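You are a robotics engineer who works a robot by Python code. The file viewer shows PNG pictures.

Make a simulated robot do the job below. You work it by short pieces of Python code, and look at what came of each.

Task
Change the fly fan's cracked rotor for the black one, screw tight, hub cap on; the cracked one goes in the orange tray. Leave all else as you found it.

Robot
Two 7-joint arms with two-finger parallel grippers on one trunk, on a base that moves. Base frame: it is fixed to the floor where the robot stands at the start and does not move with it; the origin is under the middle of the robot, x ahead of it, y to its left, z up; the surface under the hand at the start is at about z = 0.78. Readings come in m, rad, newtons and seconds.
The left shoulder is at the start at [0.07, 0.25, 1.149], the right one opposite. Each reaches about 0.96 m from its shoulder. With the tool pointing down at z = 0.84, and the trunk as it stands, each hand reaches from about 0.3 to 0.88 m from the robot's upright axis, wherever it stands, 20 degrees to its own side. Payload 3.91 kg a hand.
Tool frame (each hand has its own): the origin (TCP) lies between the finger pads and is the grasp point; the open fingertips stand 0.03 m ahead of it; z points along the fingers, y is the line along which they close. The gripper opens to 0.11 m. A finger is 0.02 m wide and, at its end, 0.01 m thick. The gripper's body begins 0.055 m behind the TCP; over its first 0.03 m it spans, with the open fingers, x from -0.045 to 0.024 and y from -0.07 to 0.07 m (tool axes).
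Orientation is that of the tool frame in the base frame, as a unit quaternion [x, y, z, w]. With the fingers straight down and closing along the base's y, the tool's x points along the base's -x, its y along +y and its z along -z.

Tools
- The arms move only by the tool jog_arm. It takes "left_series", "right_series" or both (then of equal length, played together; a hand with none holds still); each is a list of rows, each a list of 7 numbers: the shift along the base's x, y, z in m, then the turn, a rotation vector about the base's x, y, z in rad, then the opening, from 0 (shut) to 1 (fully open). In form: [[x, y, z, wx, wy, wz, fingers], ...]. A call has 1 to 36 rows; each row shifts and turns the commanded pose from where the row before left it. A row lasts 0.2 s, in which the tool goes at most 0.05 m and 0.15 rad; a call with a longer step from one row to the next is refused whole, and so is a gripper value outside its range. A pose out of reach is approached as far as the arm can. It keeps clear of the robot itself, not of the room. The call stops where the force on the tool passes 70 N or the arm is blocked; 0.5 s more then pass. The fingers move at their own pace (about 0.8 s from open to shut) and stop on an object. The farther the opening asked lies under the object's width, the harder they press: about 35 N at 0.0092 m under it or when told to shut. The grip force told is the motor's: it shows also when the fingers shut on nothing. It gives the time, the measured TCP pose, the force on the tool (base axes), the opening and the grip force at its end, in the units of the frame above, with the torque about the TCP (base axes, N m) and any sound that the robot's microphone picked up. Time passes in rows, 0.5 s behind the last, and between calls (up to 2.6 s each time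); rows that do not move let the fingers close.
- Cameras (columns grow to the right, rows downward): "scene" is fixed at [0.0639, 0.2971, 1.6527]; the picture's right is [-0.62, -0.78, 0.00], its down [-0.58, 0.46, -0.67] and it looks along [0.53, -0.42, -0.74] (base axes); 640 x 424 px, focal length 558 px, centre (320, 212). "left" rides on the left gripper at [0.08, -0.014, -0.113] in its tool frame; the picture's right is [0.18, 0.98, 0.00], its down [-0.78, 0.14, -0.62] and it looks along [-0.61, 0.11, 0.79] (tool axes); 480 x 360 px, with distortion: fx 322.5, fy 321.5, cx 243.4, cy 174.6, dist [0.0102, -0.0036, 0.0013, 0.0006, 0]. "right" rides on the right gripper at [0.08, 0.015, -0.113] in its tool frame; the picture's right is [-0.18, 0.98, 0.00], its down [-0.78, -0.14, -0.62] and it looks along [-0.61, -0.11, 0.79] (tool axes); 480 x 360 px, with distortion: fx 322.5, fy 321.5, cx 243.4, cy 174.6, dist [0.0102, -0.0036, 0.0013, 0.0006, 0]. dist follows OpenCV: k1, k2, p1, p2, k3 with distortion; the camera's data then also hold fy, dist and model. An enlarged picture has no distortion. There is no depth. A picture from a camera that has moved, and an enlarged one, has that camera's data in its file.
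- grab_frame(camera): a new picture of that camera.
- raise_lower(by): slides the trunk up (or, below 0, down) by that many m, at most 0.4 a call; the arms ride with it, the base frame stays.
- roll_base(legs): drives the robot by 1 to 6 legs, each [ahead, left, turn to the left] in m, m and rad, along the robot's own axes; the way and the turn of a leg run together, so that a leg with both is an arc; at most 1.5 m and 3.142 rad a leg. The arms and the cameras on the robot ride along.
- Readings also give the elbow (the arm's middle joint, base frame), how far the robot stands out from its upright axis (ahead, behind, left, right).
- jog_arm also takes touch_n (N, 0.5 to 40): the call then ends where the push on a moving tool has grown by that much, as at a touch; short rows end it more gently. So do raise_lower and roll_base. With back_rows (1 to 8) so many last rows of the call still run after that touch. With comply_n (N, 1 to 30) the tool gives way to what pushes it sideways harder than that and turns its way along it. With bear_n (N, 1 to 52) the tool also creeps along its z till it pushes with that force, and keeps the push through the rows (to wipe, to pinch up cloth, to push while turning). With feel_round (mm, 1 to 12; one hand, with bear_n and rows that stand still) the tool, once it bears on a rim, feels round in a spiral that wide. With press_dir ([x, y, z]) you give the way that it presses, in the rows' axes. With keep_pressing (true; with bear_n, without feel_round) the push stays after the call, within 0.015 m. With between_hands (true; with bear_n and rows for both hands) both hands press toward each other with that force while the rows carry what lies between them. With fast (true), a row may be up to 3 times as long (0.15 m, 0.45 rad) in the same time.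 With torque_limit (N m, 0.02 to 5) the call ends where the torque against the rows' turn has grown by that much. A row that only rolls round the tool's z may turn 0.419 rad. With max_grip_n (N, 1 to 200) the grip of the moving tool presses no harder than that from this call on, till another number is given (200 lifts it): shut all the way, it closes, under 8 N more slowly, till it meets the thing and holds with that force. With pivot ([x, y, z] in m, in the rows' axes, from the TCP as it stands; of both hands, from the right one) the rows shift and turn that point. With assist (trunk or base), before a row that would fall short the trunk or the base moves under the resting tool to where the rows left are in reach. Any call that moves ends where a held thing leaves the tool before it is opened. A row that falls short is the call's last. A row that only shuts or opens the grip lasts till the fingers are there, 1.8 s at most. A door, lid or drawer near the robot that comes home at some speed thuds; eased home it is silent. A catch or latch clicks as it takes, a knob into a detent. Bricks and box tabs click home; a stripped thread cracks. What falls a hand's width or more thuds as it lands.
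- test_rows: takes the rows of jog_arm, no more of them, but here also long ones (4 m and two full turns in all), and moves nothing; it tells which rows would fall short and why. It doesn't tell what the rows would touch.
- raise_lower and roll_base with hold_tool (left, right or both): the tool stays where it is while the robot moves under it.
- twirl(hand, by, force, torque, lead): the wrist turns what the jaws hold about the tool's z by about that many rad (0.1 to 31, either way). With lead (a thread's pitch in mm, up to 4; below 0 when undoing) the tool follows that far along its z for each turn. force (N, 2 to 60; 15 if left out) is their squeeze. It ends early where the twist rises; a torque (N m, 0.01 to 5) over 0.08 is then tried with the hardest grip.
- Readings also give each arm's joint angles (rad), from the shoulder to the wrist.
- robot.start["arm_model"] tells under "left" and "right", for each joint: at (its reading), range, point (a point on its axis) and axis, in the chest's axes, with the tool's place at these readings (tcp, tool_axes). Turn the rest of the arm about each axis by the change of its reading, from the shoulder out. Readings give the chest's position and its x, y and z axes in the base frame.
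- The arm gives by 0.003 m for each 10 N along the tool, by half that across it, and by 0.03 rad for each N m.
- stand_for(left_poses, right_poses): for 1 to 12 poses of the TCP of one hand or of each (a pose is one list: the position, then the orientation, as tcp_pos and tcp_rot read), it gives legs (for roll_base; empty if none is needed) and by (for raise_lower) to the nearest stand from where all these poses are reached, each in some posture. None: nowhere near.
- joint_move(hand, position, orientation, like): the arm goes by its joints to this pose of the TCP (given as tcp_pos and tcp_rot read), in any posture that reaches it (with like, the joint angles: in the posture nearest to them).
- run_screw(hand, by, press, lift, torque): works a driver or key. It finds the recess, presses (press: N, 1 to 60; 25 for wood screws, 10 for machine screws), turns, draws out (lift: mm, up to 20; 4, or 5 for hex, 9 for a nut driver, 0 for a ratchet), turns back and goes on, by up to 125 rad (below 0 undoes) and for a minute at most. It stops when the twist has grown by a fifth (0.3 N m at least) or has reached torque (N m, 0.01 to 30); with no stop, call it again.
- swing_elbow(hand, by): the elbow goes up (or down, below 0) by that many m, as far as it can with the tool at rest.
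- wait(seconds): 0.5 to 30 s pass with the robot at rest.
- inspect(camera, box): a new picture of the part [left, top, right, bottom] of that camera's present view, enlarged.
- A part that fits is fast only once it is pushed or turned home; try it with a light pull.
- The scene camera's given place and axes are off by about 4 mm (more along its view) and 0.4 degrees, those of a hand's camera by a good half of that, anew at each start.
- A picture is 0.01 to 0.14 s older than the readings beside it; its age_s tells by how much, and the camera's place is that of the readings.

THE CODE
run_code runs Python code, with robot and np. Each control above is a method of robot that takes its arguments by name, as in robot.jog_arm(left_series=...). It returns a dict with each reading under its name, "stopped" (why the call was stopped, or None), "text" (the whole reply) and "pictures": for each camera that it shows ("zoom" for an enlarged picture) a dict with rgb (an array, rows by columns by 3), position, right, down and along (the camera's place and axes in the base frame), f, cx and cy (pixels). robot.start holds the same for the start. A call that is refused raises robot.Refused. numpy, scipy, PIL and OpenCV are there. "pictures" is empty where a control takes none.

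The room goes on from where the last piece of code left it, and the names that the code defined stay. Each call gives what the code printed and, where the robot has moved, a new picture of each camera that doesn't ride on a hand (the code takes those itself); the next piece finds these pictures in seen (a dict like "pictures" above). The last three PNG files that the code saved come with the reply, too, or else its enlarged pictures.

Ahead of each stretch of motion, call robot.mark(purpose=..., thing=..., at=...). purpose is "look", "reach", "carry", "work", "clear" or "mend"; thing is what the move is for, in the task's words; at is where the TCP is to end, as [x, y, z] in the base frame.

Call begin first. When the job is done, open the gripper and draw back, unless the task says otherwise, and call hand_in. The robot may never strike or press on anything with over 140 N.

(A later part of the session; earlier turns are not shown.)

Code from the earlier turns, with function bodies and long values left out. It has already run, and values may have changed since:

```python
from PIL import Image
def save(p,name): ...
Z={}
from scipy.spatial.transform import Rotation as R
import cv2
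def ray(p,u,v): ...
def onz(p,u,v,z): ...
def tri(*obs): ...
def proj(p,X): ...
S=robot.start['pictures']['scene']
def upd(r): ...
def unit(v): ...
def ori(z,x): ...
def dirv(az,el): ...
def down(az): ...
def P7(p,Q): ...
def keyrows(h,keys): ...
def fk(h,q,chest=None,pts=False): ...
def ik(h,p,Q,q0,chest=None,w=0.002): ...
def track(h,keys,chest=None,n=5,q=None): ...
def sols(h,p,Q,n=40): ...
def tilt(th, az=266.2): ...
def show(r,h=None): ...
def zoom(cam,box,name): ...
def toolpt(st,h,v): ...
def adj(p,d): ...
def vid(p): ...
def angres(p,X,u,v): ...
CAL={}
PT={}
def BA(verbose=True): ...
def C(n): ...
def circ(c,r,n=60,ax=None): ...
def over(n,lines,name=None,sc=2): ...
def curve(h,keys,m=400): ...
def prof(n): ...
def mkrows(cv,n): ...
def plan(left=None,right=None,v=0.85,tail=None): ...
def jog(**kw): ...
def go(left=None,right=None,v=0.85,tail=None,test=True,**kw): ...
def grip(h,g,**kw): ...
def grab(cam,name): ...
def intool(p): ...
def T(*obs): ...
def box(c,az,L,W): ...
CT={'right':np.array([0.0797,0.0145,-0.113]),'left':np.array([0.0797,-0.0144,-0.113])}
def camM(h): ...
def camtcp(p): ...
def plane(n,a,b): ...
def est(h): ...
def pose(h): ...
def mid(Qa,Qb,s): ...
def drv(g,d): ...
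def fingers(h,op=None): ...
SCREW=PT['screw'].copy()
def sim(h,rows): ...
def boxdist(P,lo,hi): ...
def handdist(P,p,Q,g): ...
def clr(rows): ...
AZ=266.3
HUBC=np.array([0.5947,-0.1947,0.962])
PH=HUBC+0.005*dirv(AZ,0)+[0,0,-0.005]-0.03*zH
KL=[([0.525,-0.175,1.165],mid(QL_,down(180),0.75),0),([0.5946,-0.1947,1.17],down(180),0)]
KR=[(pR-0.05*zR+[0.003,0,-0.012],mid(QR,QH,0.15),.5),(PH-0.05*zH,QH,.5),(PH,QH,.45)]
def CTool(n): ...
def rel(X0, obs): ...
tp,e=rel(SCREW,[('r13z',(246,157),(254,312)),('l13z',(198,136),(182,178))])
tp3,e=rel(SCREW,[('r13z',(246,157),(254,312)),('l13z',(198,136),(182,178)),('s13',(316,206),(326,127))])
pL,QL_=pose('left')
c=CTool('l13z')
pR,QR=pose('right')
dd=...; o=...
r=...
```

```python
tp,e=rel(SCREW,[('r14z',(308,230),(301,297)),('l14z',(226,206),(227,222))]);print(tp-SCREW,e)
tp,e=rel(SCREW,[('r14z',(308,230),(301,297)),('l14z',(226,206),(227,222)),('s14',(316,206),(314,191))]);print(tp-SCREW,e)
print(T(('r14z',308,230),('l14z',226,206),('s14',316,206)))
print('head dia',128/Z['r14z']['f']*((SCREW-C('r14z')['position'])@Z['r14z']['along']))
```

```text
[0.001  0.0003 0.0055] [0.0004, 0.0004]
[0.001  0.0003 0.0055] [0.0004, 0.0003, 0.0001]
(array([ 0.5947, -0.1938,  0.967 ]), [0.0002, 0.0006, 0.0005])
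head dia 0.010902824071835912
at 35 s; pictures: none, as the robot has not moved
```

```python
L_OVER=pose('left')
robot.mark(purpose='work',thing='screw',at=[0.5945,-0.192,1.148])
r=upd(robot.run_screw(hand='left',by=-40,press=10,lift=4));print(r['text'])
zoom('right',[190,105,310,195],'r15z');zoom('left',[200,5,280,65],'l15z');zoom('scene',[300,140,406,210],'s15');
```

```text
clock: 89.0
left_tcp_pos: [0.594, -0.1934, 1.1477]
left_tcp_rot: [0.97, 0.242, 0.007, 0.005]
left_contact_force: [-0.4, 1.0, -0.7]
left_moment: [-0.01, 0.0, 0.0]
left_opening: 0.0288
left_gripper_force: 35.0
left_joint angles: [2.058, -0.239, -1.803, 0.937, -1.0, 1.574, 1.613]
left_elbow: [0.4078, 0.1393, 1.3249]
right_tcp_pos: [0.5932, -0.2206, 0.9819]
right_tcp_rot: [-0.637, 0.682, 0.247, 0.262]
right_contact_force: [0.3, 0.7, 3.9]
right_moment: [0.0, -0.06, -0.01]
right_opening: 0.0315
right_gripper_force: 34.8
right_joint angles: [1.59, 1.023, -1.656, 1.768, 2.145, -1.004, -0.949]
right_elbow: [0.2945, -0.5798, 1.1491]
trunk travel left (down, up): [-0.583, 0.357]
robot x, y, heading: [0.0014, 0.0038, 0.002]
stands out: [0.682, 0.29, 0.32, 0.658]
chest position: [0.0033, -0.0031, 1.1485]
chest axes: [[1.0, 0.0, -0.0038], [0.0, 1.0, 0.002], [0.0038, -0.002, 1.0]]
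turned: -12.008
at 89 s; pictures: scene, r15z.png, l15z.png, s15.png
```

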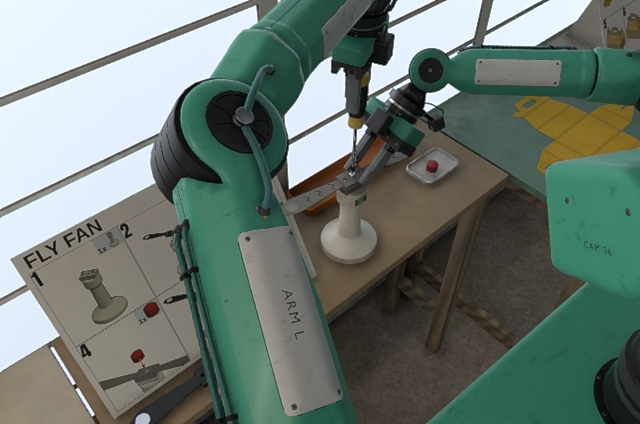

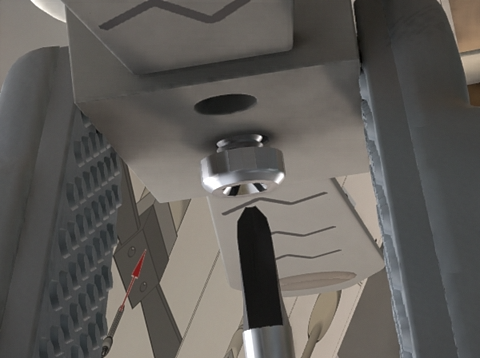

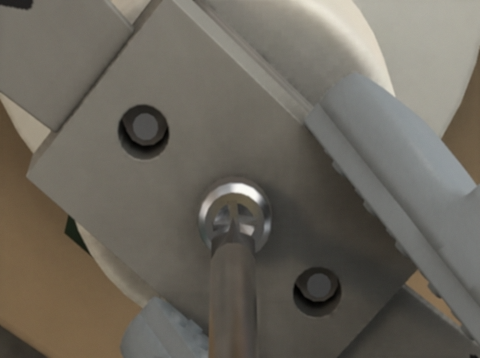

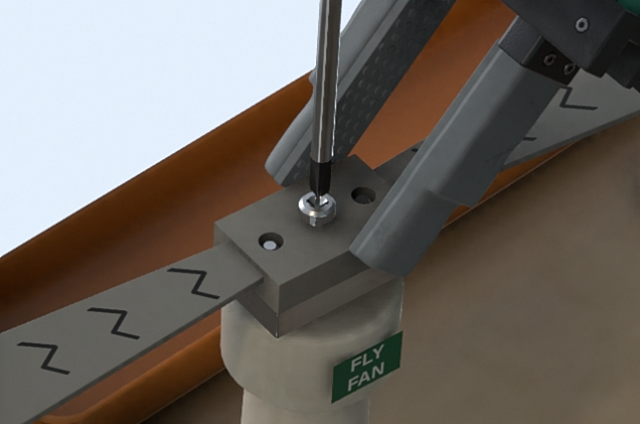

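```python
Pb=np.array([PT[k] for k in ['capicon','cap4','fa','arrow']]);cb=Pb.mean(0);nb=np.linalg.svd(Pb-cb)[2][2];nb*=np.sign(nb[2])
ub=unit(np.cross([0,0,1],nb));vb=np.cross(nb,ub)
def rect(n,uv,half=0.025,N=500):
    c=C(n);o,dd=ray(c,*uv);X0=o+dd*((cb-o)@nb)/(dd@nb)
    t=np.linspace(-half,half,N);X=X0+t[None,:,None]*ub-t[:,None,None]*vb;D=X-c['position'];z=D@c['along']
    return cv2.remap(c['rgb'],(c['cx']+c['f']*(D@c['right'])/z).astype('f4'),(c['cy']+c['f']*(D@c['down'])/z).astype('f4'),cv2.INTER_CUBIC)
Image.fromarray(np.hstack([rect('s1lfing',(586,112)),rect('lf1',(338,175))])).save('rect.png')
tp,e=rel(HUBC+0.017*dirv(AZ,0),[('r15z',(225,104),(244,188)),('s15',(363,195),(317,203)),('l15z',(317,292),(235,222))]);print(tp,e)
tp2,e=rel(tp,[('r15z',(244,188),(250,206)),('l15z',(235,222),(234,222))]);print(tp2-tp,e)
print(pose('left')[1].as_matrix()[:,2])
```

```text
[ 0.5952 -0.1947  0.9679] [0.0001, 0.0001, 0.0]
[-0.      0.0005  0.0022] [0.0004, 0.0004]
[ 0.0155 -0.0057 -0.9999]
at 89 s; pictures: rect.png
```

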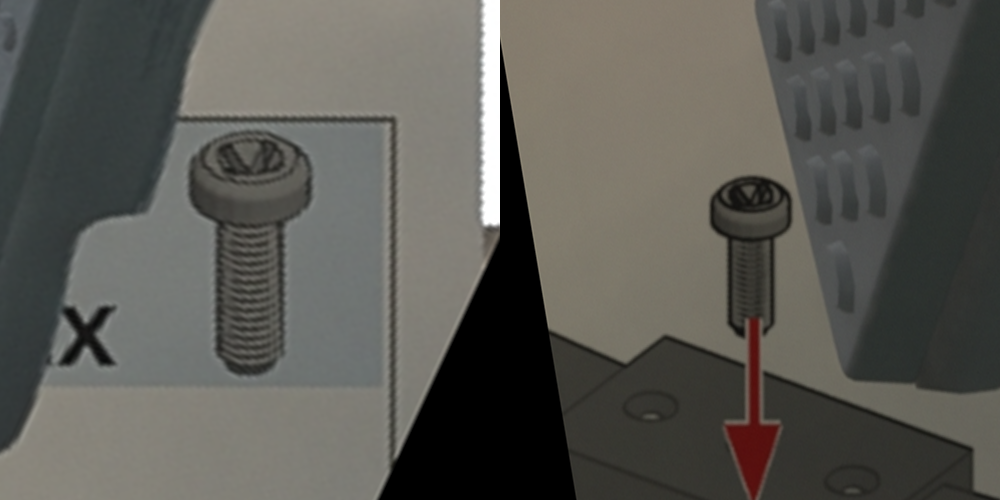

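```python
r=upd(robot.run_screw(hand='left',by=-28,press=10,lift=4));show(r)
zoom('right',[190,105,310,195],'r16z');zoom('left',[200,5,280,65],'l16z');zoom('scene',[300,140,406,210],'s16');
```

```text
stopped: None clock 136.2
  left [0.5946, -0.1943, 1.1493] [0.997, 0.075, 0.005, 0.003] F [0.4, -1.4, -0.9] M [0.01, -0.04, 0.0] open 0.0288 grip 34.8 
    q [1.934, -0.225, -1.574, 0.932, -1.246, 1.698, 1.328] elb [0.4304, 0.1409, 1.2844]
  right [0.5932, -0.2206, 0.9819] [-0.637, 0.682, 0.247, 0.262] F [-0.6, -0.1, 3.4] M [0.02, -0.05, -0.03] open 0.0315 grip 35.3 
    q [1.59, 1.023, -1.656, 1.768, 2.145, -1.004, -0.949] elb [0.2945, -0.5798, 1.1491]
   turned -15.935
at 136 s; pictures: scene, r16z.png, l16z.png, s16.png
```

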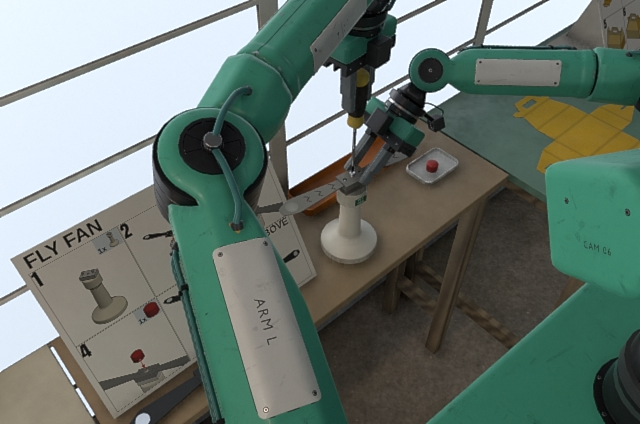

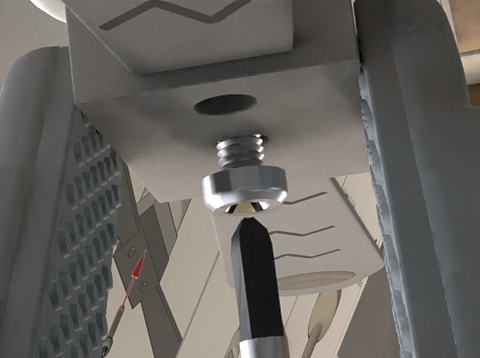

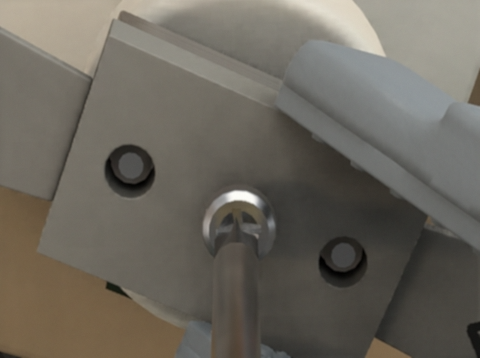

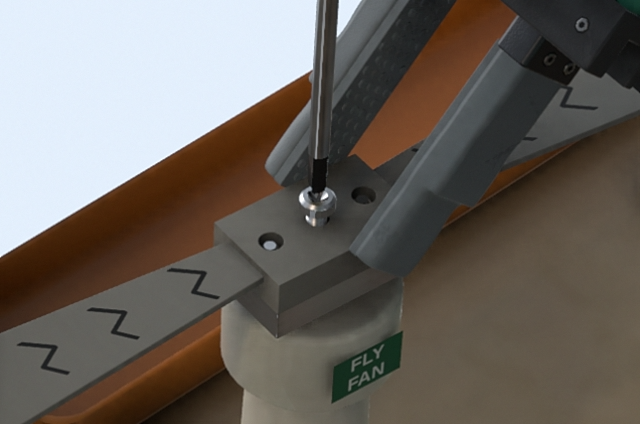

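```python
r=upd(robot.run_screw(hand='left',by=-12.0,press=8,lift=4));show(r)
zoom('right',[190,105,310,195],'r17z');zoom('left',[200,5,280,65],'l17z');zoom('scene',[300,140,406,210],'s17');
```

```text
stopped: it comes no further out clock 172.6
  left [0.5951, -0.1937, 1.1467] [0.902, -0.433, 0.0, 0.007] F [0.0, 0.4, -0.7] M [-0.03, -0.01, 0.0] open 0.0288 grip 34.9 
    q [1.894, -0.229, -1.517, 0.922, -1.299, 1.73, 0.286] elb [0.4354, 0.1401, 1.2714]
  right [0.5931, -0.2206, 0.9819] [-0.637, 0.682, 0.247, 0.262] F [-0.5, -0.9, 3.7] M [0.01, -0.02, 0.02] open 0.0315 grip 34.8 
    q [1.59, 1.023, -1.656, 1.768, 2.145, -1.004, -0.951] elb [0.2929, -0.5814, 1.1507]
   turned -11.973
at 173 s; pictures: scene, r17z.png, l17z.png, s17.png
```

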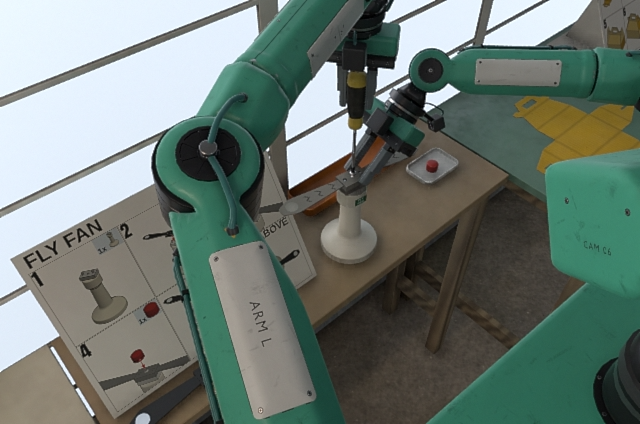

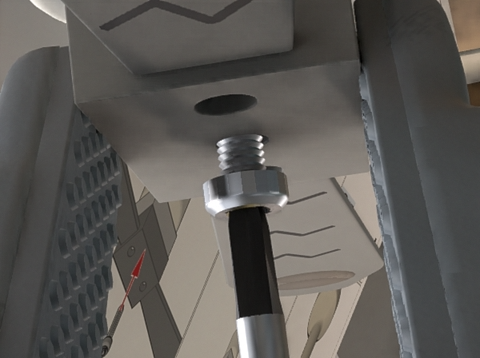

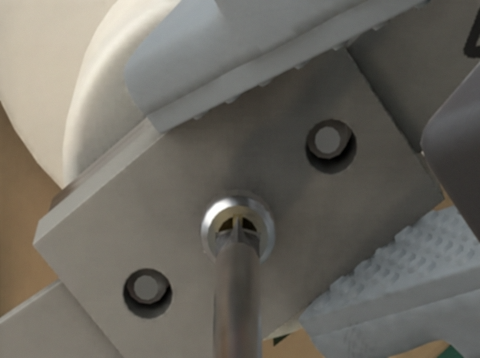

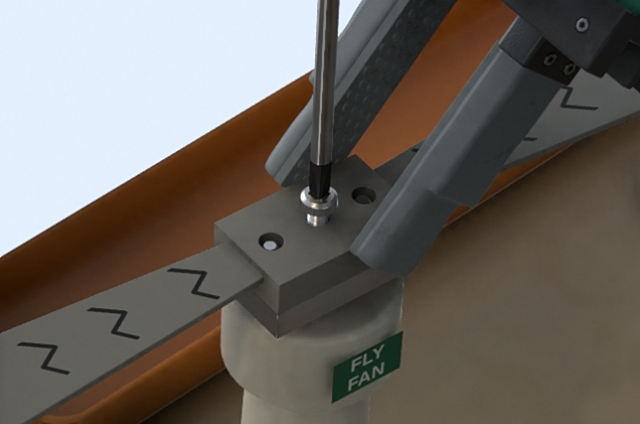

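```python
robot.mark(purpose='clear',thing='screw',at=[0.595,-0.194,1.18])
r=jog(left_series=[[0,0,d,0,0,0,0] for d in (0.003,0.007,0.012,0.01)]);show(r)
zoom('right',[170,105,330,225],'r18z');zoom('scene',[300,140,406,210],'s18');zoom('scene',[275,115,435,225],'s18t');
```

```text
stopped: None clock 174.1
  left [0.5947, -0.1946, 1.1774] [0.901, -0.434, 0.002, 0.007] F [0.1, -0.1, -0.5] M [-0.04, 0.0, 0.02] open 0.0288 grip 34.7 
    q [1.937, -0.246, -1.494, 0.867, -1.281, 1.77, 0.258] elb [0.4265, 0.1333, 1.2853]
  right [0.5932, -0.2206, 0.9819] [-0.637, 0.682, 0.247, 0.262] F [-0.6, 0.8, 3.0] M [0.05, -0.03, 0.01] open 0.0315 grip 35.0 
    q [1.59, 1.023, -1.656, 1.768, 2.145, -1.004, -0.951] elb [0.2929, -0.5814, 1.1507]
   left joints allow a turn about the tool's z of [3.142, -2.793]
at 174 s; pictures: scene, r18z.png, s18.png, s18t.png
```

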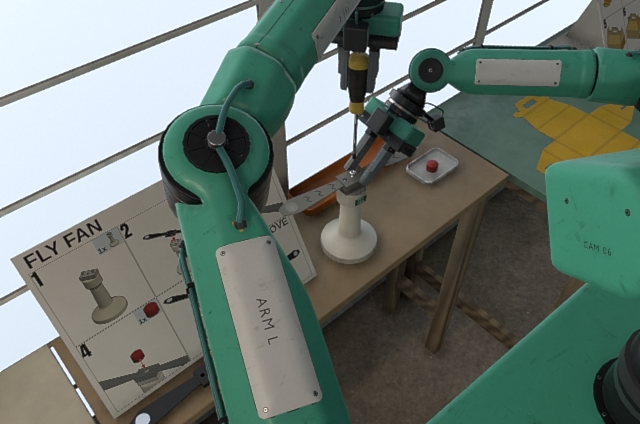

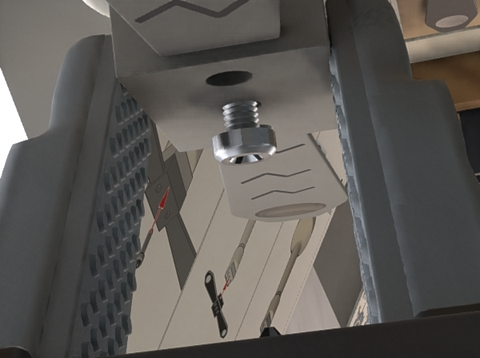

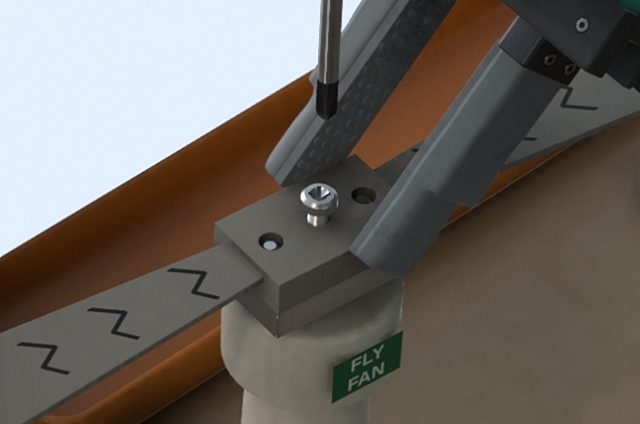

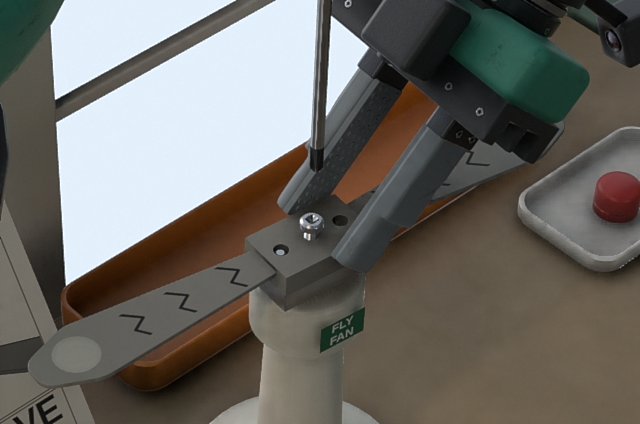

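```python
HOLD_R=pose('right')
robot.mark(purpose='work',thing='cracked rotor',at=(HOLD_R[0]+[0,0,0.016]).tolist())
r=jog(right_series=[[0,0,d,0,0,0,0] for d in (0.001,0.002,0.002,0.002,0.002)],touch_n=9);show(r,'right')
zoom('right',[170,85,330,205],'r19z');zoom('scene',[300,140,406,210],'s19');zoom('scene',[290,170,410,270],'s19b');
```

```text
stopped: None clock 175.4
  right [0.5939, -0.2206, 0.9887] [-0.637, 0.682, 0.247, 0.261] F [-0.6, -0.5, 0.3] M [-0.04, -0.03, -0.02] open 0.0315 grip 34.6 
    q [1.6, 1.023, -1.648, 1.768, 2.147, -1.019, -0.939] elb [0.2928, -0.5808, 1.1525]
   right joints allow a turn about the tool's z of [4.363, -2.094]
at 175 s; pictures: scene, r19z.png, s19.png, s19b.png
```

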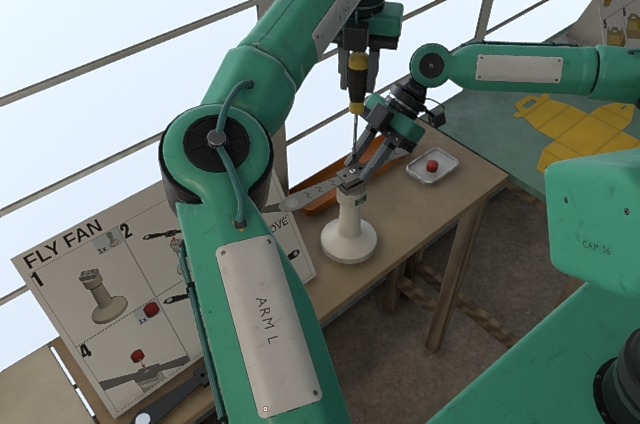

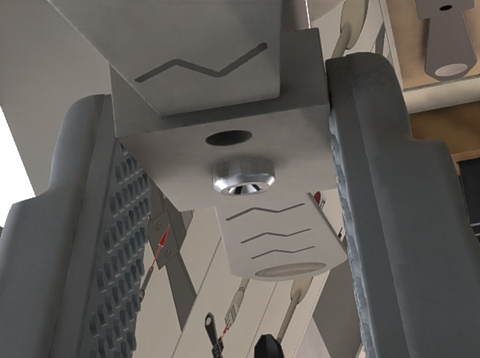

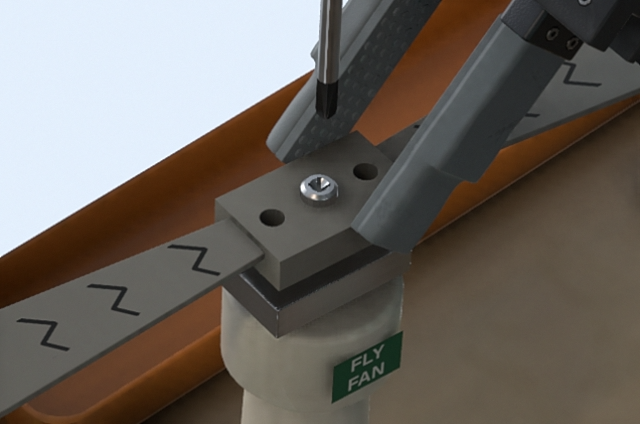

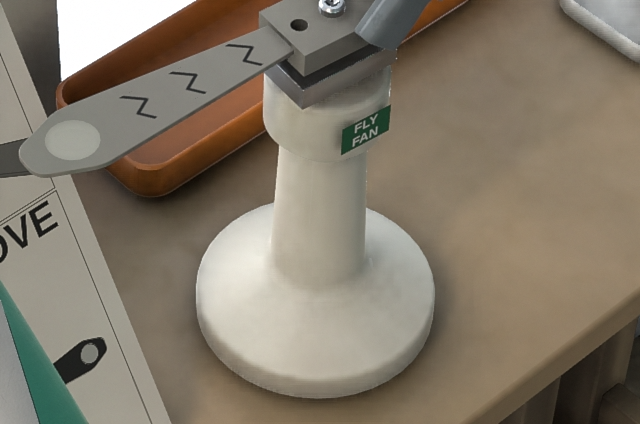

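```python
for z in (0.795,0.80,0.805):
    print(z)
    print(' scene far edge',[onz(C('a'),u,v,z)[:2] for u,v in [(122,195),(365,49)]],'near edge',[onz(C('a'),u,v,z)[:2] for u,v in [(180,249)]],'ends',[onz(C('a'),u,v,z)[:2] for u,v in [(405,59),(155,246)]])
    print(' r1 near edge',[onz(C('r1'),u,v,z)[:2] for u,v in [(130,0),(176,88)]],'far',[onz(C('r1'),u,v,z)[:2] for u,v in [(66,0),(127,105)]],'end',[onz(C('r1'),u,v,z)[:2] for u,v in [(155,111)]])
    print(' r7 near edge',[onz(C('r7'),u,v,z)[:2] for u,v in [(118,130),(160,205)]],'end',[onz(C('r7'),u,v,z)[:2] for u,v in [(10,127),(80,113)]])
print('rotor tips',onz(C('a'),439,90,0.9605),onz(C('a'),93,249,0.9605))
print('post',T(('S',288,190),('r1',112,84)),T(('S',270,170),('r1',118,108)))
TR=np.array([0.738,-0.332,0.80])
over('a',[box(TR,272.7,0.345,0.09)]);over('r1',[box(TR,272.7,0.345,0.09)]);over('R0',[box(TR,272.7,0.345,0.09)])
```

```text
0.795
 scene far edge [array([ 0.7769, -0.1847]), array([ 0.7897, -0.4841])] near edge [array([ 0.6955, -0.1845])] ends [array([ 0.7549, -0.5035]), array([ 0.7113, -0.1704])]
 r1 near edge [array([ 0.7029, -0.3194]), array([ 0.6905, -0.1932])] far [array([ 0.7825, -0.3399]), array([ 0.7755, -0.1861])] end [array([ 0.7373, -0.1655])]
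 r7 near edge [array([ 0.6984, -0.493 ]), array([ 0.6949, -0.4429])] end [array([ 0.7477, -0.5028]), array([ 0.7118, -0.5042])]
0.8
 scene far edge [array([ 0.7728, -0.1819]), array([ 0.7855, -0.4796])] near edge [array([ 0.6919, -0.1817])] ends [array([ 0.7509, -0.4988]), array([ 0.7075, -0.1676])]
 r1 near edge [array([ 0.7011, -0.3199]), array([ 0.6889, -0.195 ])] far [array([ 0.7799, -0.3402]), array([ 0.773, -0.188])] end [array([ 0.7352, -0.1676])]
 r7 near edge [array([ 0.6957, -0.4955]), array([ 0.6923, -0.4473])] end [array([ 0.7431, -0.5049]), array([ 0.7086, -0.5063])]
0.805
 scene far edge [array([ 0.7686, -0.1791]), array([ 0.7813, -0.475 ])] near edge [array([ 0.6882, -0.1789])] ends [array([ 0.7469, -0.4941]), array([ 0.7038, -0.1649])]
 r1 near edge [array([ 0.6994, -0.3203]), array([ 0.6873, -0.1968])] far [array([ 0.7773, -0.3404]), array([ 0.7705, -0.1898])] end [array([ 0.7331, -0.1697])]
 r7 near edge [array([ 0.6929, -0.498 ]), array([ 0.6896, -0.4518])] end [array([ 0.7384, -0.5071]), array([ 0.7053, -0.5084])]
rotor tips [ 0.58   -0.3433  0.9605] [ 0.6107 -0.0463  0.9605]
post (array([ 0.8132, -0.2057,  0.7431]), [0.0047, 0.0047]) (array([ 0.811 , -0.1769,  0.8064]), [0.0237, 0.0237])
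at 175 s; pictures: a_o.png, r1_o.png, R0_o.png
```

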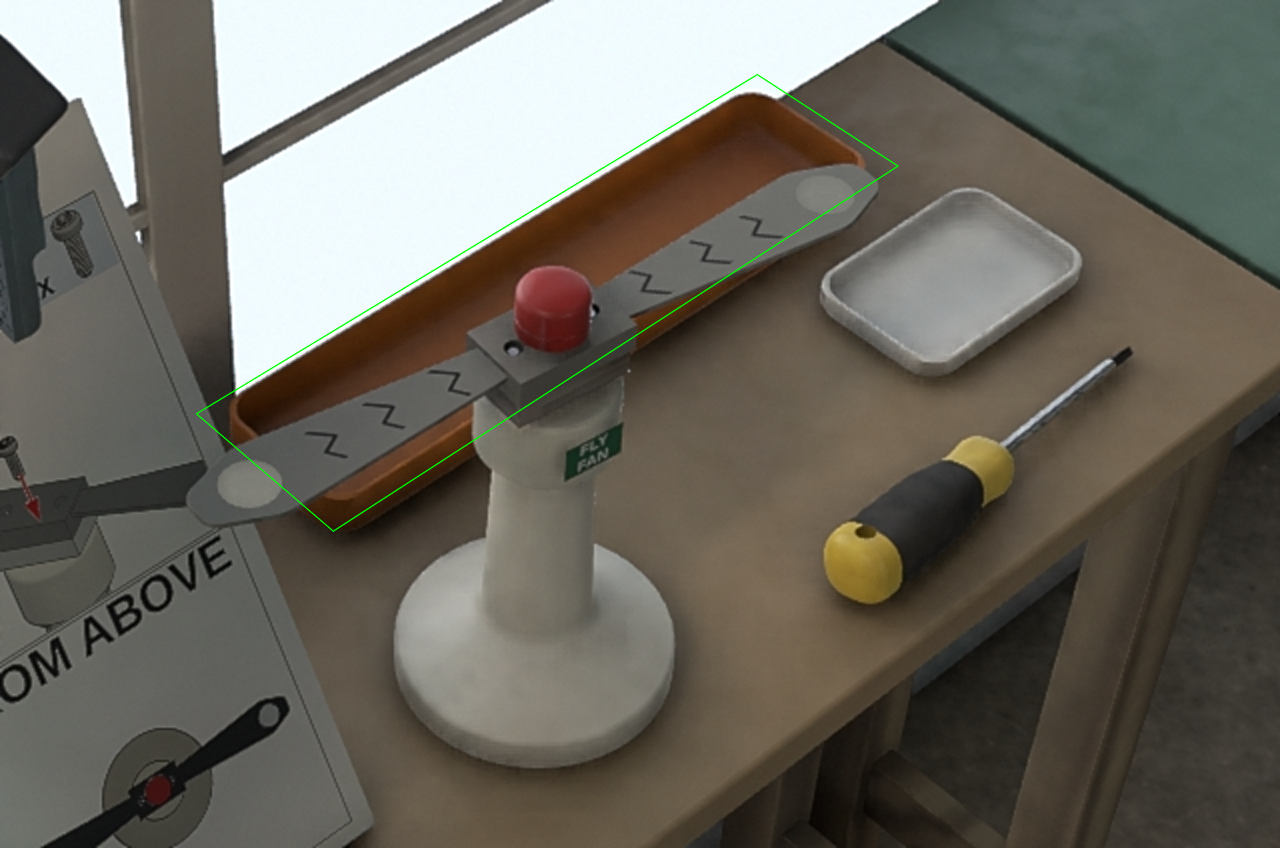

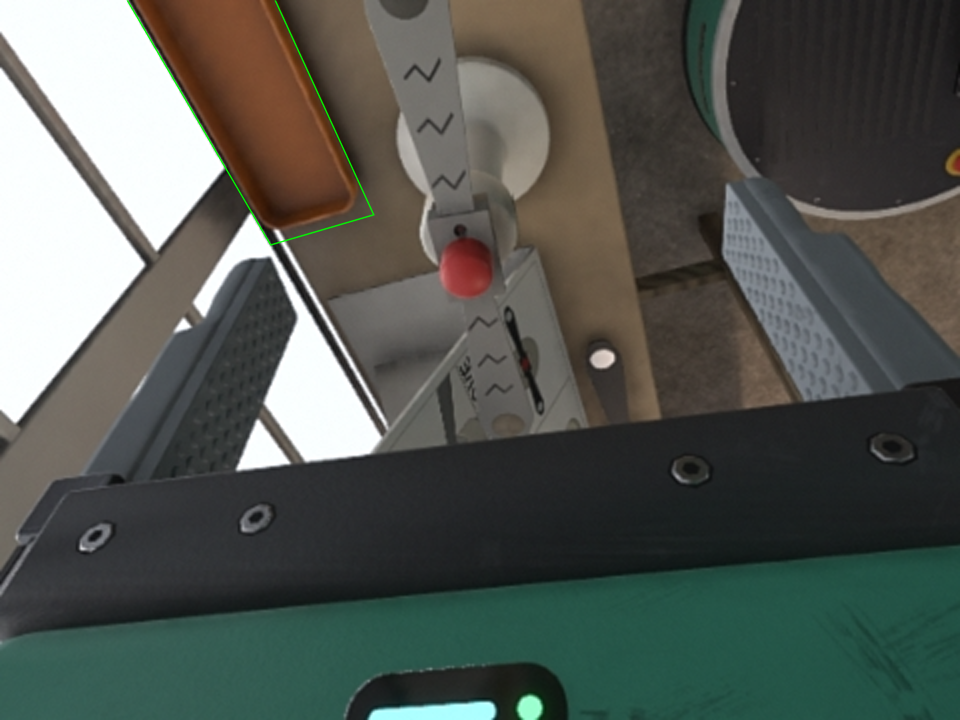

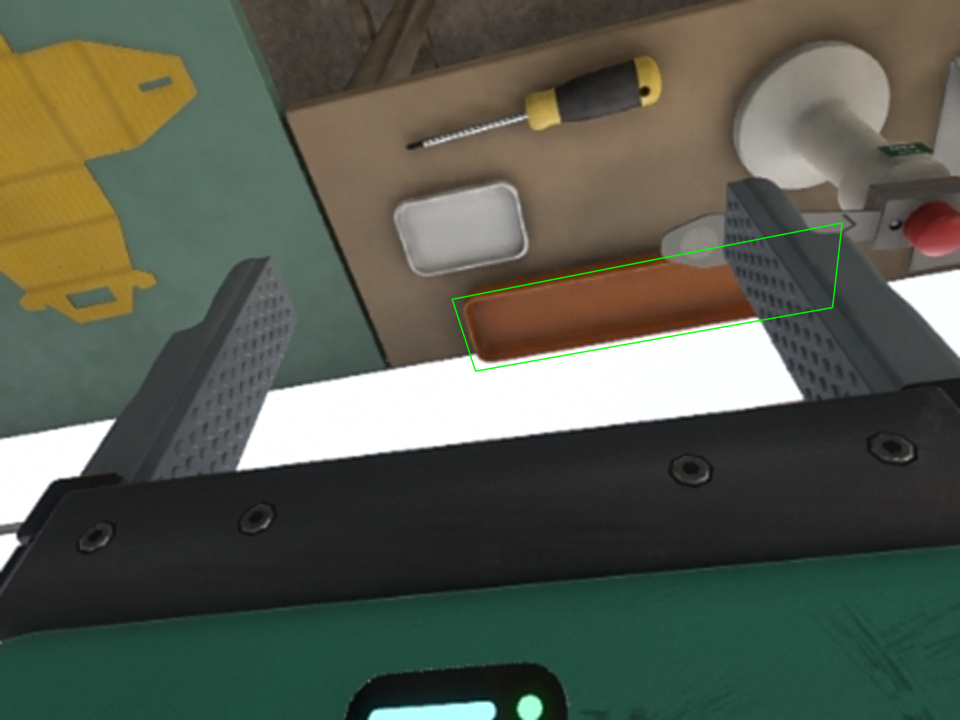

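```python
def vert(a,b):
    o1,d1=ray(C(a[0]),*a[1:]);o2,d2=ray(C(b[0]),*b[1:]);t=np.linalg.solve(np.c_[d1[:2],-d2[:2]],(o2-o1)[:2]);return (o1+d1*t[0])[:2]
print('post centre',vert(('S',274,100),('r1',60,175)))
for nm,pa in (('lower',plane('S',(290,137),(470,42))),('mid',plane('S',(284,75),(440,0)))):
    pb=plane('r1',(0,25),(75,128))
    for y in(-0.2,-0.5):
        print(nm,y,np.linalg.solve([[pa[0][0],pa[0][2]],[pb[0][0],pb[0][2]]],[pa[1]-pa[0][1]*y,pb[1]-pb[0][1]*y]))
pR,QR=pose('right');hubT=HOLD_R[1].inv().apply(HUBC-HOLD_R[0]);hubT[1]=0;print(hubT)
QT=R.from_rotvec([0,0,np.radians(272.3-AZ)])*QR;PTR=np.array([0.739,-0.3345,0.794])-QT.apply(hubT);print(PTR)
KR=[(pR+[0,0,0.02],QR,0),([0.66,-0.33,1.0],mid(QR,QT,0.6),0),(PTR+[-0.005,0,0.09],QT,0),(PTR+[0,0,0.03],QT,0)]
pL,QL_=pose('left');KL=[(pL+[-0.01,0.08,0.02],QL_,0),([0.53,0.38,1.21],QL_,0)]
rows=plan(KL,KR,0.8);print(clr(rows),robot.test_rows(**rows)['text']);print(np.array([s[0] for s in sim('right',rows['right_series'])]))
print(robot.test_rows(right_series=keyrows('right',KR+[(PTR,QT,0)]))['text'])
```

```text
post centre [ 0.8134 -0.1836]
lower -0.2 [0.7704 0.9412]
lower -0.5 [0.8081 0.9096]
mid -0.2 [0.4921 1.3152]
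mid -0.5 [0.5095 1.3109]
[-0.0059  0.      0.0312]
[ 0.74   -0.3597  0.8132]
[0.014 0.023 0.062 0.118 0.175 0.233 0.291 0.348 0.401 0.45  0.499 0.546 0.592 0.637 0.679 0.721 0.749 0.762] every row is in reach
[[ 0.5935 -0.2205  0.9893]
 [ 0.5935 -0.2205  1.0002]
 [ 0.5991 -0.2322  1.0087]
 [ 0.6088 -0.2519  1.0078]
 [ 0.619  -0.2714  1.0066]
 [ 0.6297 -0.2905  1.0053]
 [ 0.6415 -0.309   1.0035]
 [ 0.6551 -0.3259  1.0011]
 [ 0.6724 -0.3371  0.9941]
 [ 0.6883 -0.3445  0.9809]
 [ 0.7026 -0.3501  0.9653]
 [ 0.7154 -0.3546  0.948 ]
 [ 0.7262 -0.3579  0.9292]
 [ 0.7339 -0.3596  0.9087]
 [ 0.7372 -0.3597  0.887 ]
 [ 0.7393 -0.3597  0.8651]
 [ 0.7399 -0.3597  0.8505]
 [ 0.74   -0.3597  0.8432]]
every row is in reach
at 175 s; pictures: scene
```

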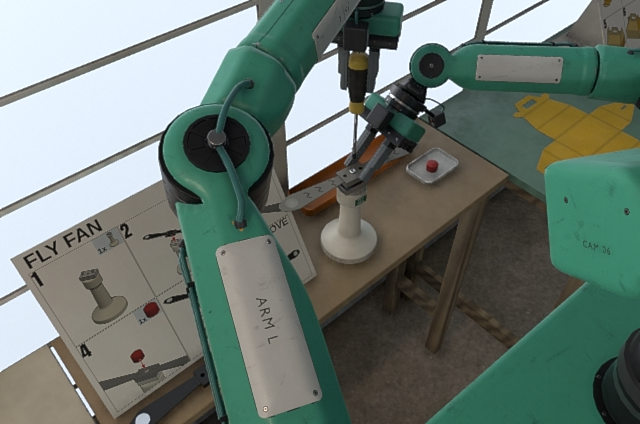

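```python
grab('right','r20');Image.fromarray(Z['r20']['rgb']).resize((960,720),Image.BICUBIC).save('r20b.png')
Image.fromarray(Z['r12']['rgb']).resize((960,720),Image.BICUBIC).save('r12b.png')
Image.fromarray(S['rgb'][0:212,230:550]).resize((1280,848),Image.BICUBIC).save('Sb.png')
```

```text
at 175 s; pictures: r20b.png, r12b.png, Sb.png
```

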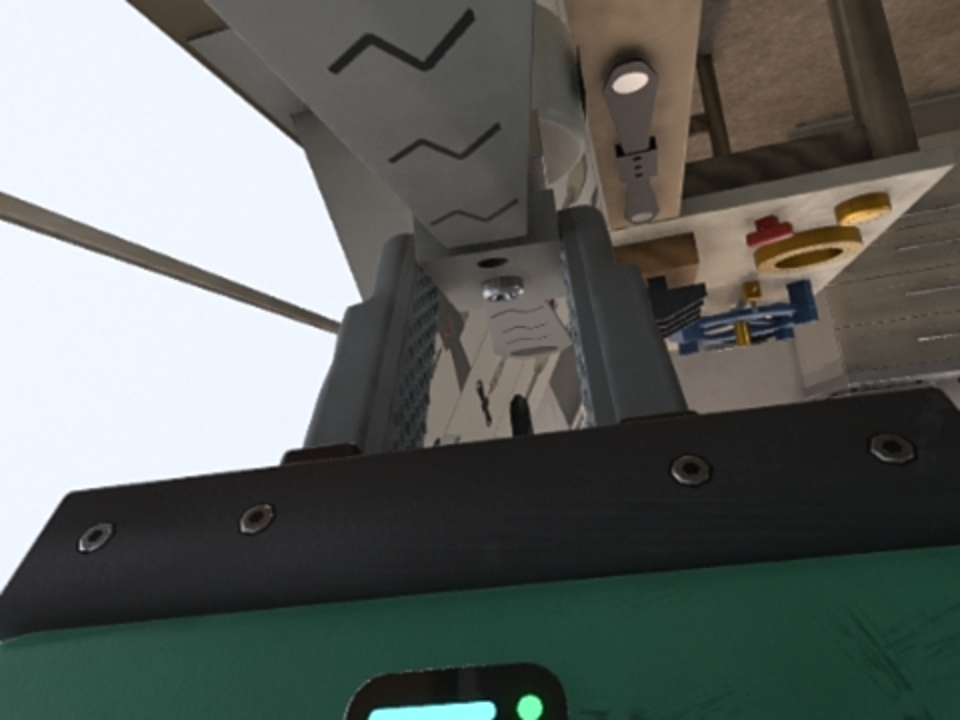

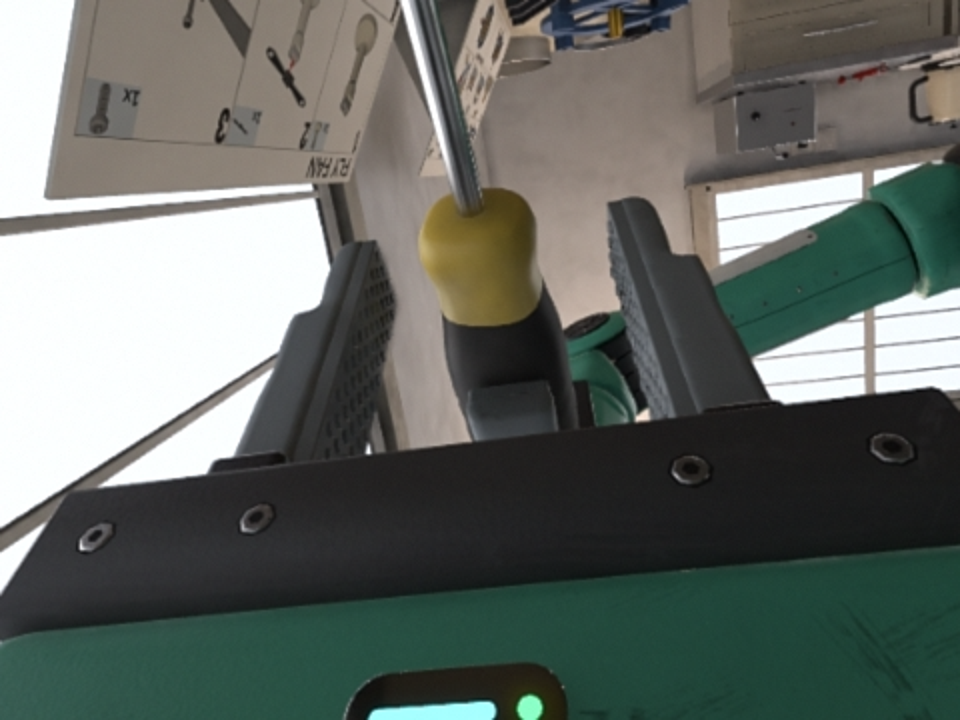

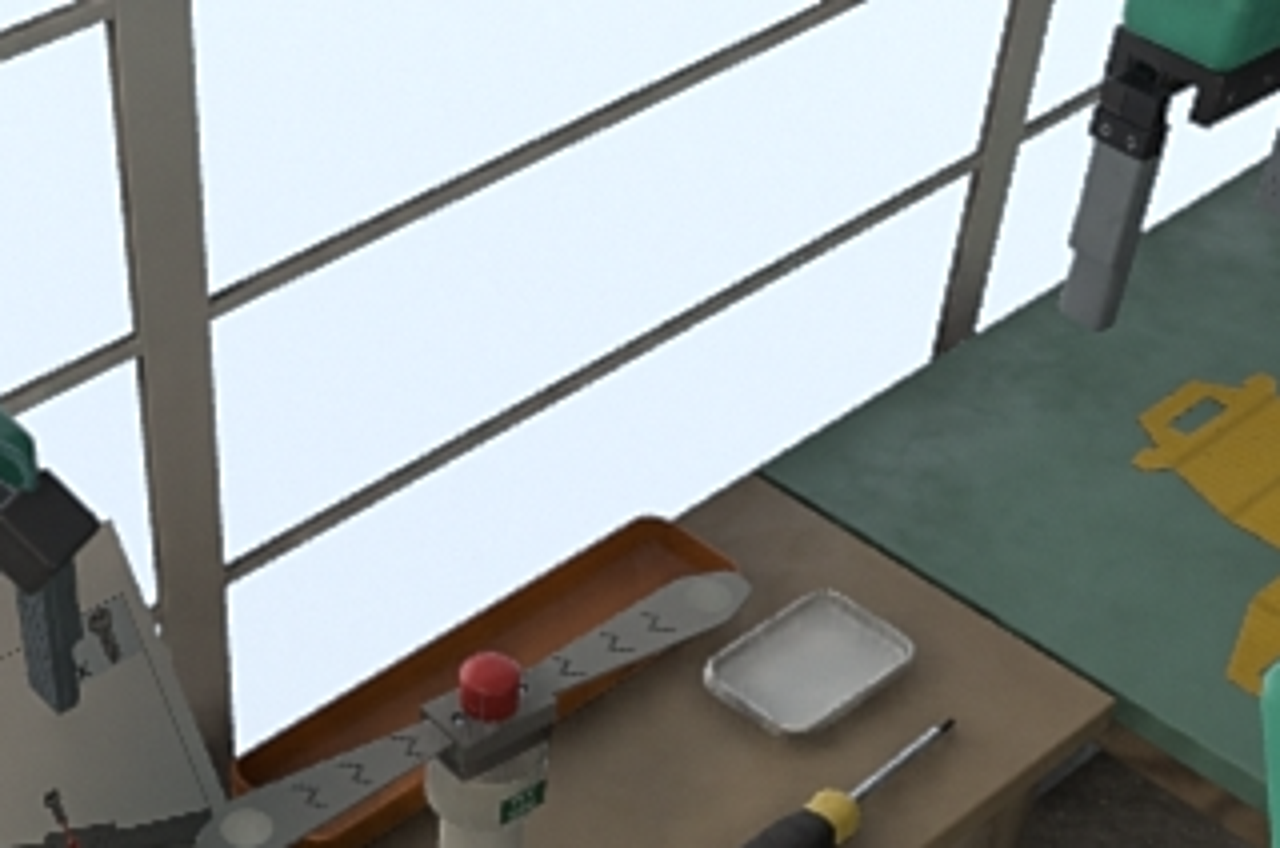

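```python
for nm,pa,pb in (('lower',plane('S',(286.2,143),(473.7,40.4)),plane('r20',(0,103),(169,163))),('mid',plane('S',(282.2,76.2),(440,0)),plane('r12',(0,113),(155,97)))):
    for y in(0.2,-0.1,-0.35,-0.5):
        print(nm,y,np.linalg.solve([[pa[0][0],pa[0][2]],[pb[0][0],pb[0][2]]],[pa[1]-pa[0][1]*y,pb[1]-pb[0][1]*y]))
for z in (0.89,0.90,0.91): print(z,onz(C('S'),286.2,143,z),onz(C('S'),473.7,40.4,z),onz(C('r20'),0,103,z),onz(C('r20'),169,163,z))
print('table far edge',onz(C('S'),400,130,0.78),onz(C('S'),419.5,117.5,0.78),onz(C('r1'),140,115,0.78),onz(C('r1'),165,150,0.78))
```

```text
lower 0.2 [0.811  0.8734]
lower -0.1 [0.8147 0.8813]
lower -0.35 [0.8178 0.888 ]
lower -0.5 [0.8197 0.892 ]
mid 0.2 [0.8014 1.0452]
mid -0.1 [0.8133 1.0459]
mid -0.35 [0.8232 1.0465]
mid -0.5 [0.8292 1.0468]
0.89 [ 0.8104 -0.2032  0.89  ] [ 0.8334 -0.8137  0.89  ] [ 0.8012 -0.148   0.89  ] [0.7835 0.133  0.89  ]
0.9 [ 0.8006 -0.1966  0.9   ] [ 0.8233 -0.7991  0.9   ] [ 0.7831 -0.164   0.9   ] [0.7668 0.095  0.9   ]
0.91 [ 0.7908 -0.1901  0.91  ] [ 0.8132 -0.7845  0.91  ] [ 0.7651 -0.1801  0.91  ] [0.7501 0.057  0.91  ]
table far edge [ 0.7831 -0.5195  0.78  ] [ 0.7879 -0.5914  0.78  ] [ 0.7707 -0.1586  0.78  ] [ 0.7584 -0.0833  0.78  ]
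at 175 s; pictures: none, as the robot has not moved
```

```python
AZT=271.5
Rt=R.from_rotvec(dirv(AZT,0)*np.radians(6));upT=Rt.apply([0,0,1]);print(upT)
QT=Rt*R.from_rotvec([0,0,np.radians(AZT-AZ)])*QR;HT=np.array([0.7352,-0.3345,0.7955]);PTR=HT-QT.apply(hubT);print(PTR)
corners=np.array([[sx*.026,sy*.07,z] for sx in(1,-1) for sy in(1,-1) for z in(-.055,-.125)]);print((PTR+QT.apply(corners)).max(0),(PTR+QT.apply(corners)).min(0))
KR=[(pR+[0,0,0.02],QR,0),([0.66,-0.34,1.0],mid(QR,QT,0.6),0),(PTR+0.10*upT+[-0.006,0,0],QT,0),(PTR+0.035*upT+[-0.003,0,0],QT,0)]
robot.mark(purpose='carry',thing='cracked rotor',at=PTR.tolist())
r=go(KL,KR,0.8)
grab('right','r21');zoom('scene',[275,100,455,225],'s21');zoom('scene',[300,145,406,215],'s21h');
```

```text
[-0.1045 -0.0027  0.9945]
[ 0.7339 -0.3598  0.8146]
[ 0.8025 -0.3759  0.9312] [ 0.6547 -0.4648  0.8308]
stopped: None clock 179.3
  left [0.5301, 0.3832, 1.2122] [0.901, -0.434, 0.002, 0.007] F [-0.4, 0.2, -0.8] M [0.03, -0.03, 0.0] open 0.0288 grip 35.2 
    q [2.208, 1.058, -1.731, 1.698, -1.192, 1.908, -0.215] elb [0.241, 0.5899, 1.2735]
  right [0.7255, -0.358, 0.8492] [0.68, -0.639, -0.223, -0.284] F [-0.7, -0.1, -1.0] M [-0.05, 0.0, 0.01] open 0.0315 grip 35.3 
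    q [1.328, 0.808, -1.56, 0.97, 2.286, -1.227, -1.693] elb [0.3511, -0.5288, 1.0762]
   left joints allow a turn about the tool's z of [2.793, -3.316]
   right joints allow a turn about the tool's z of [4.887, -1.396]
at 179 s; pictures: scene, r21.png, s21.png, s21h.png
```

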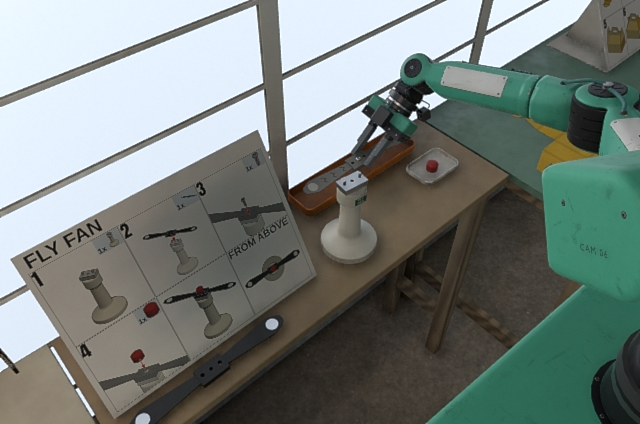

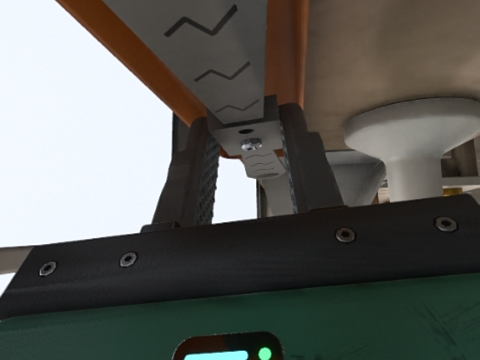

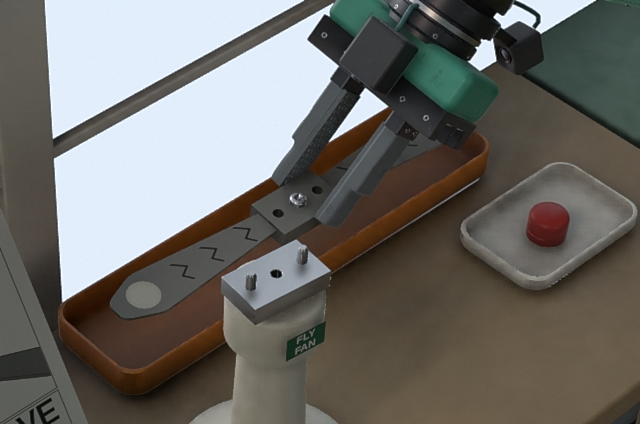

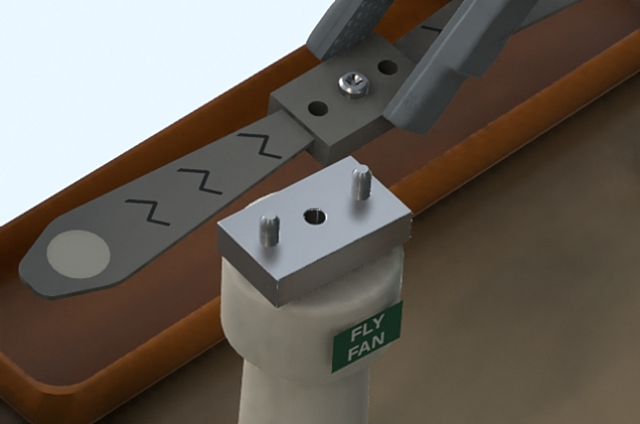

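```python
for z in (0.797,0.80):
  print(z,'near inner',[onz(C('s21'),u,v,z)[:2] for u,v in [(160,357),(400,211),(470,166)]],'far inner',[onz(C('s21'),u,v,z)[:2] for u,v in [(80,290),(250,192)]],'ends',[onz(C('s21'),u,v,z)[:2] for u,v in [(90,340),(480,134)]])
print('hub',onz(C('s21'),298,198,pose('right')[0][2]-0.0193+0.004),pose('right')[0]+pose('right')[1].apply(hubT))
print('near rim by right cam',[onz(C('r21'),u,v,0.798)[:2] for u,v in [(296,10),(293,80)]])
zoom('right',[150,0,350,190],'r21z')
over('r21z',[box([0.7405,-0.3345,0.798],272.3,0.335,0.082)[[1,2]],np.array([[0.6995+0.04*t,-0.3345-t,0.798] for t in(-0.15,0.08)]),np.array([[0.7815+0.04*t,-0.3345-t,0.798] for t in(-0.15,0.08)])]);over('s21',[box([0.7405,-0.3345,0.798],272.3,0.335,0.082),box([0.735,-0.3345,0.798],271.5,0.3,0.038),box([0.735,-0.35,0.798],271.5,0.03,0.06)])
```

```text
0.797 near inner [array([ 0.6991, -0.1979]), array([ 0.7034, -0.4043]), array([ 0.7066, -0.4723])] far inner [array([ 0.777 , -0.1945]), array([ 0.7801, -0.3391])] ends [array([ 0.7378, -0.173 ]), array([ 0.7261, -0.5013])]
0.8 near inner [array([ 0.6969, -0.1962]), array([ 0.7012, -0.4019]), array([ 0.7043, -0.4696])] far inner [array([ 0.7745, -0.1928]), array([ 0.7776, -0.3368])] ends [array([ 0.7354, -0.1714]), array([ 0.7238, -0.4985])]
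hub [ 0.7256 -0.3317  0.8341] [ 0.7279 -0.3329  0.8302]
near rim by right cam [array([ 0.7058, -0.3846]), array([ 0.7051, -0.3284])]
at 179 s; pictures: r21z.png, r21z_o.png, s21_o.png
```

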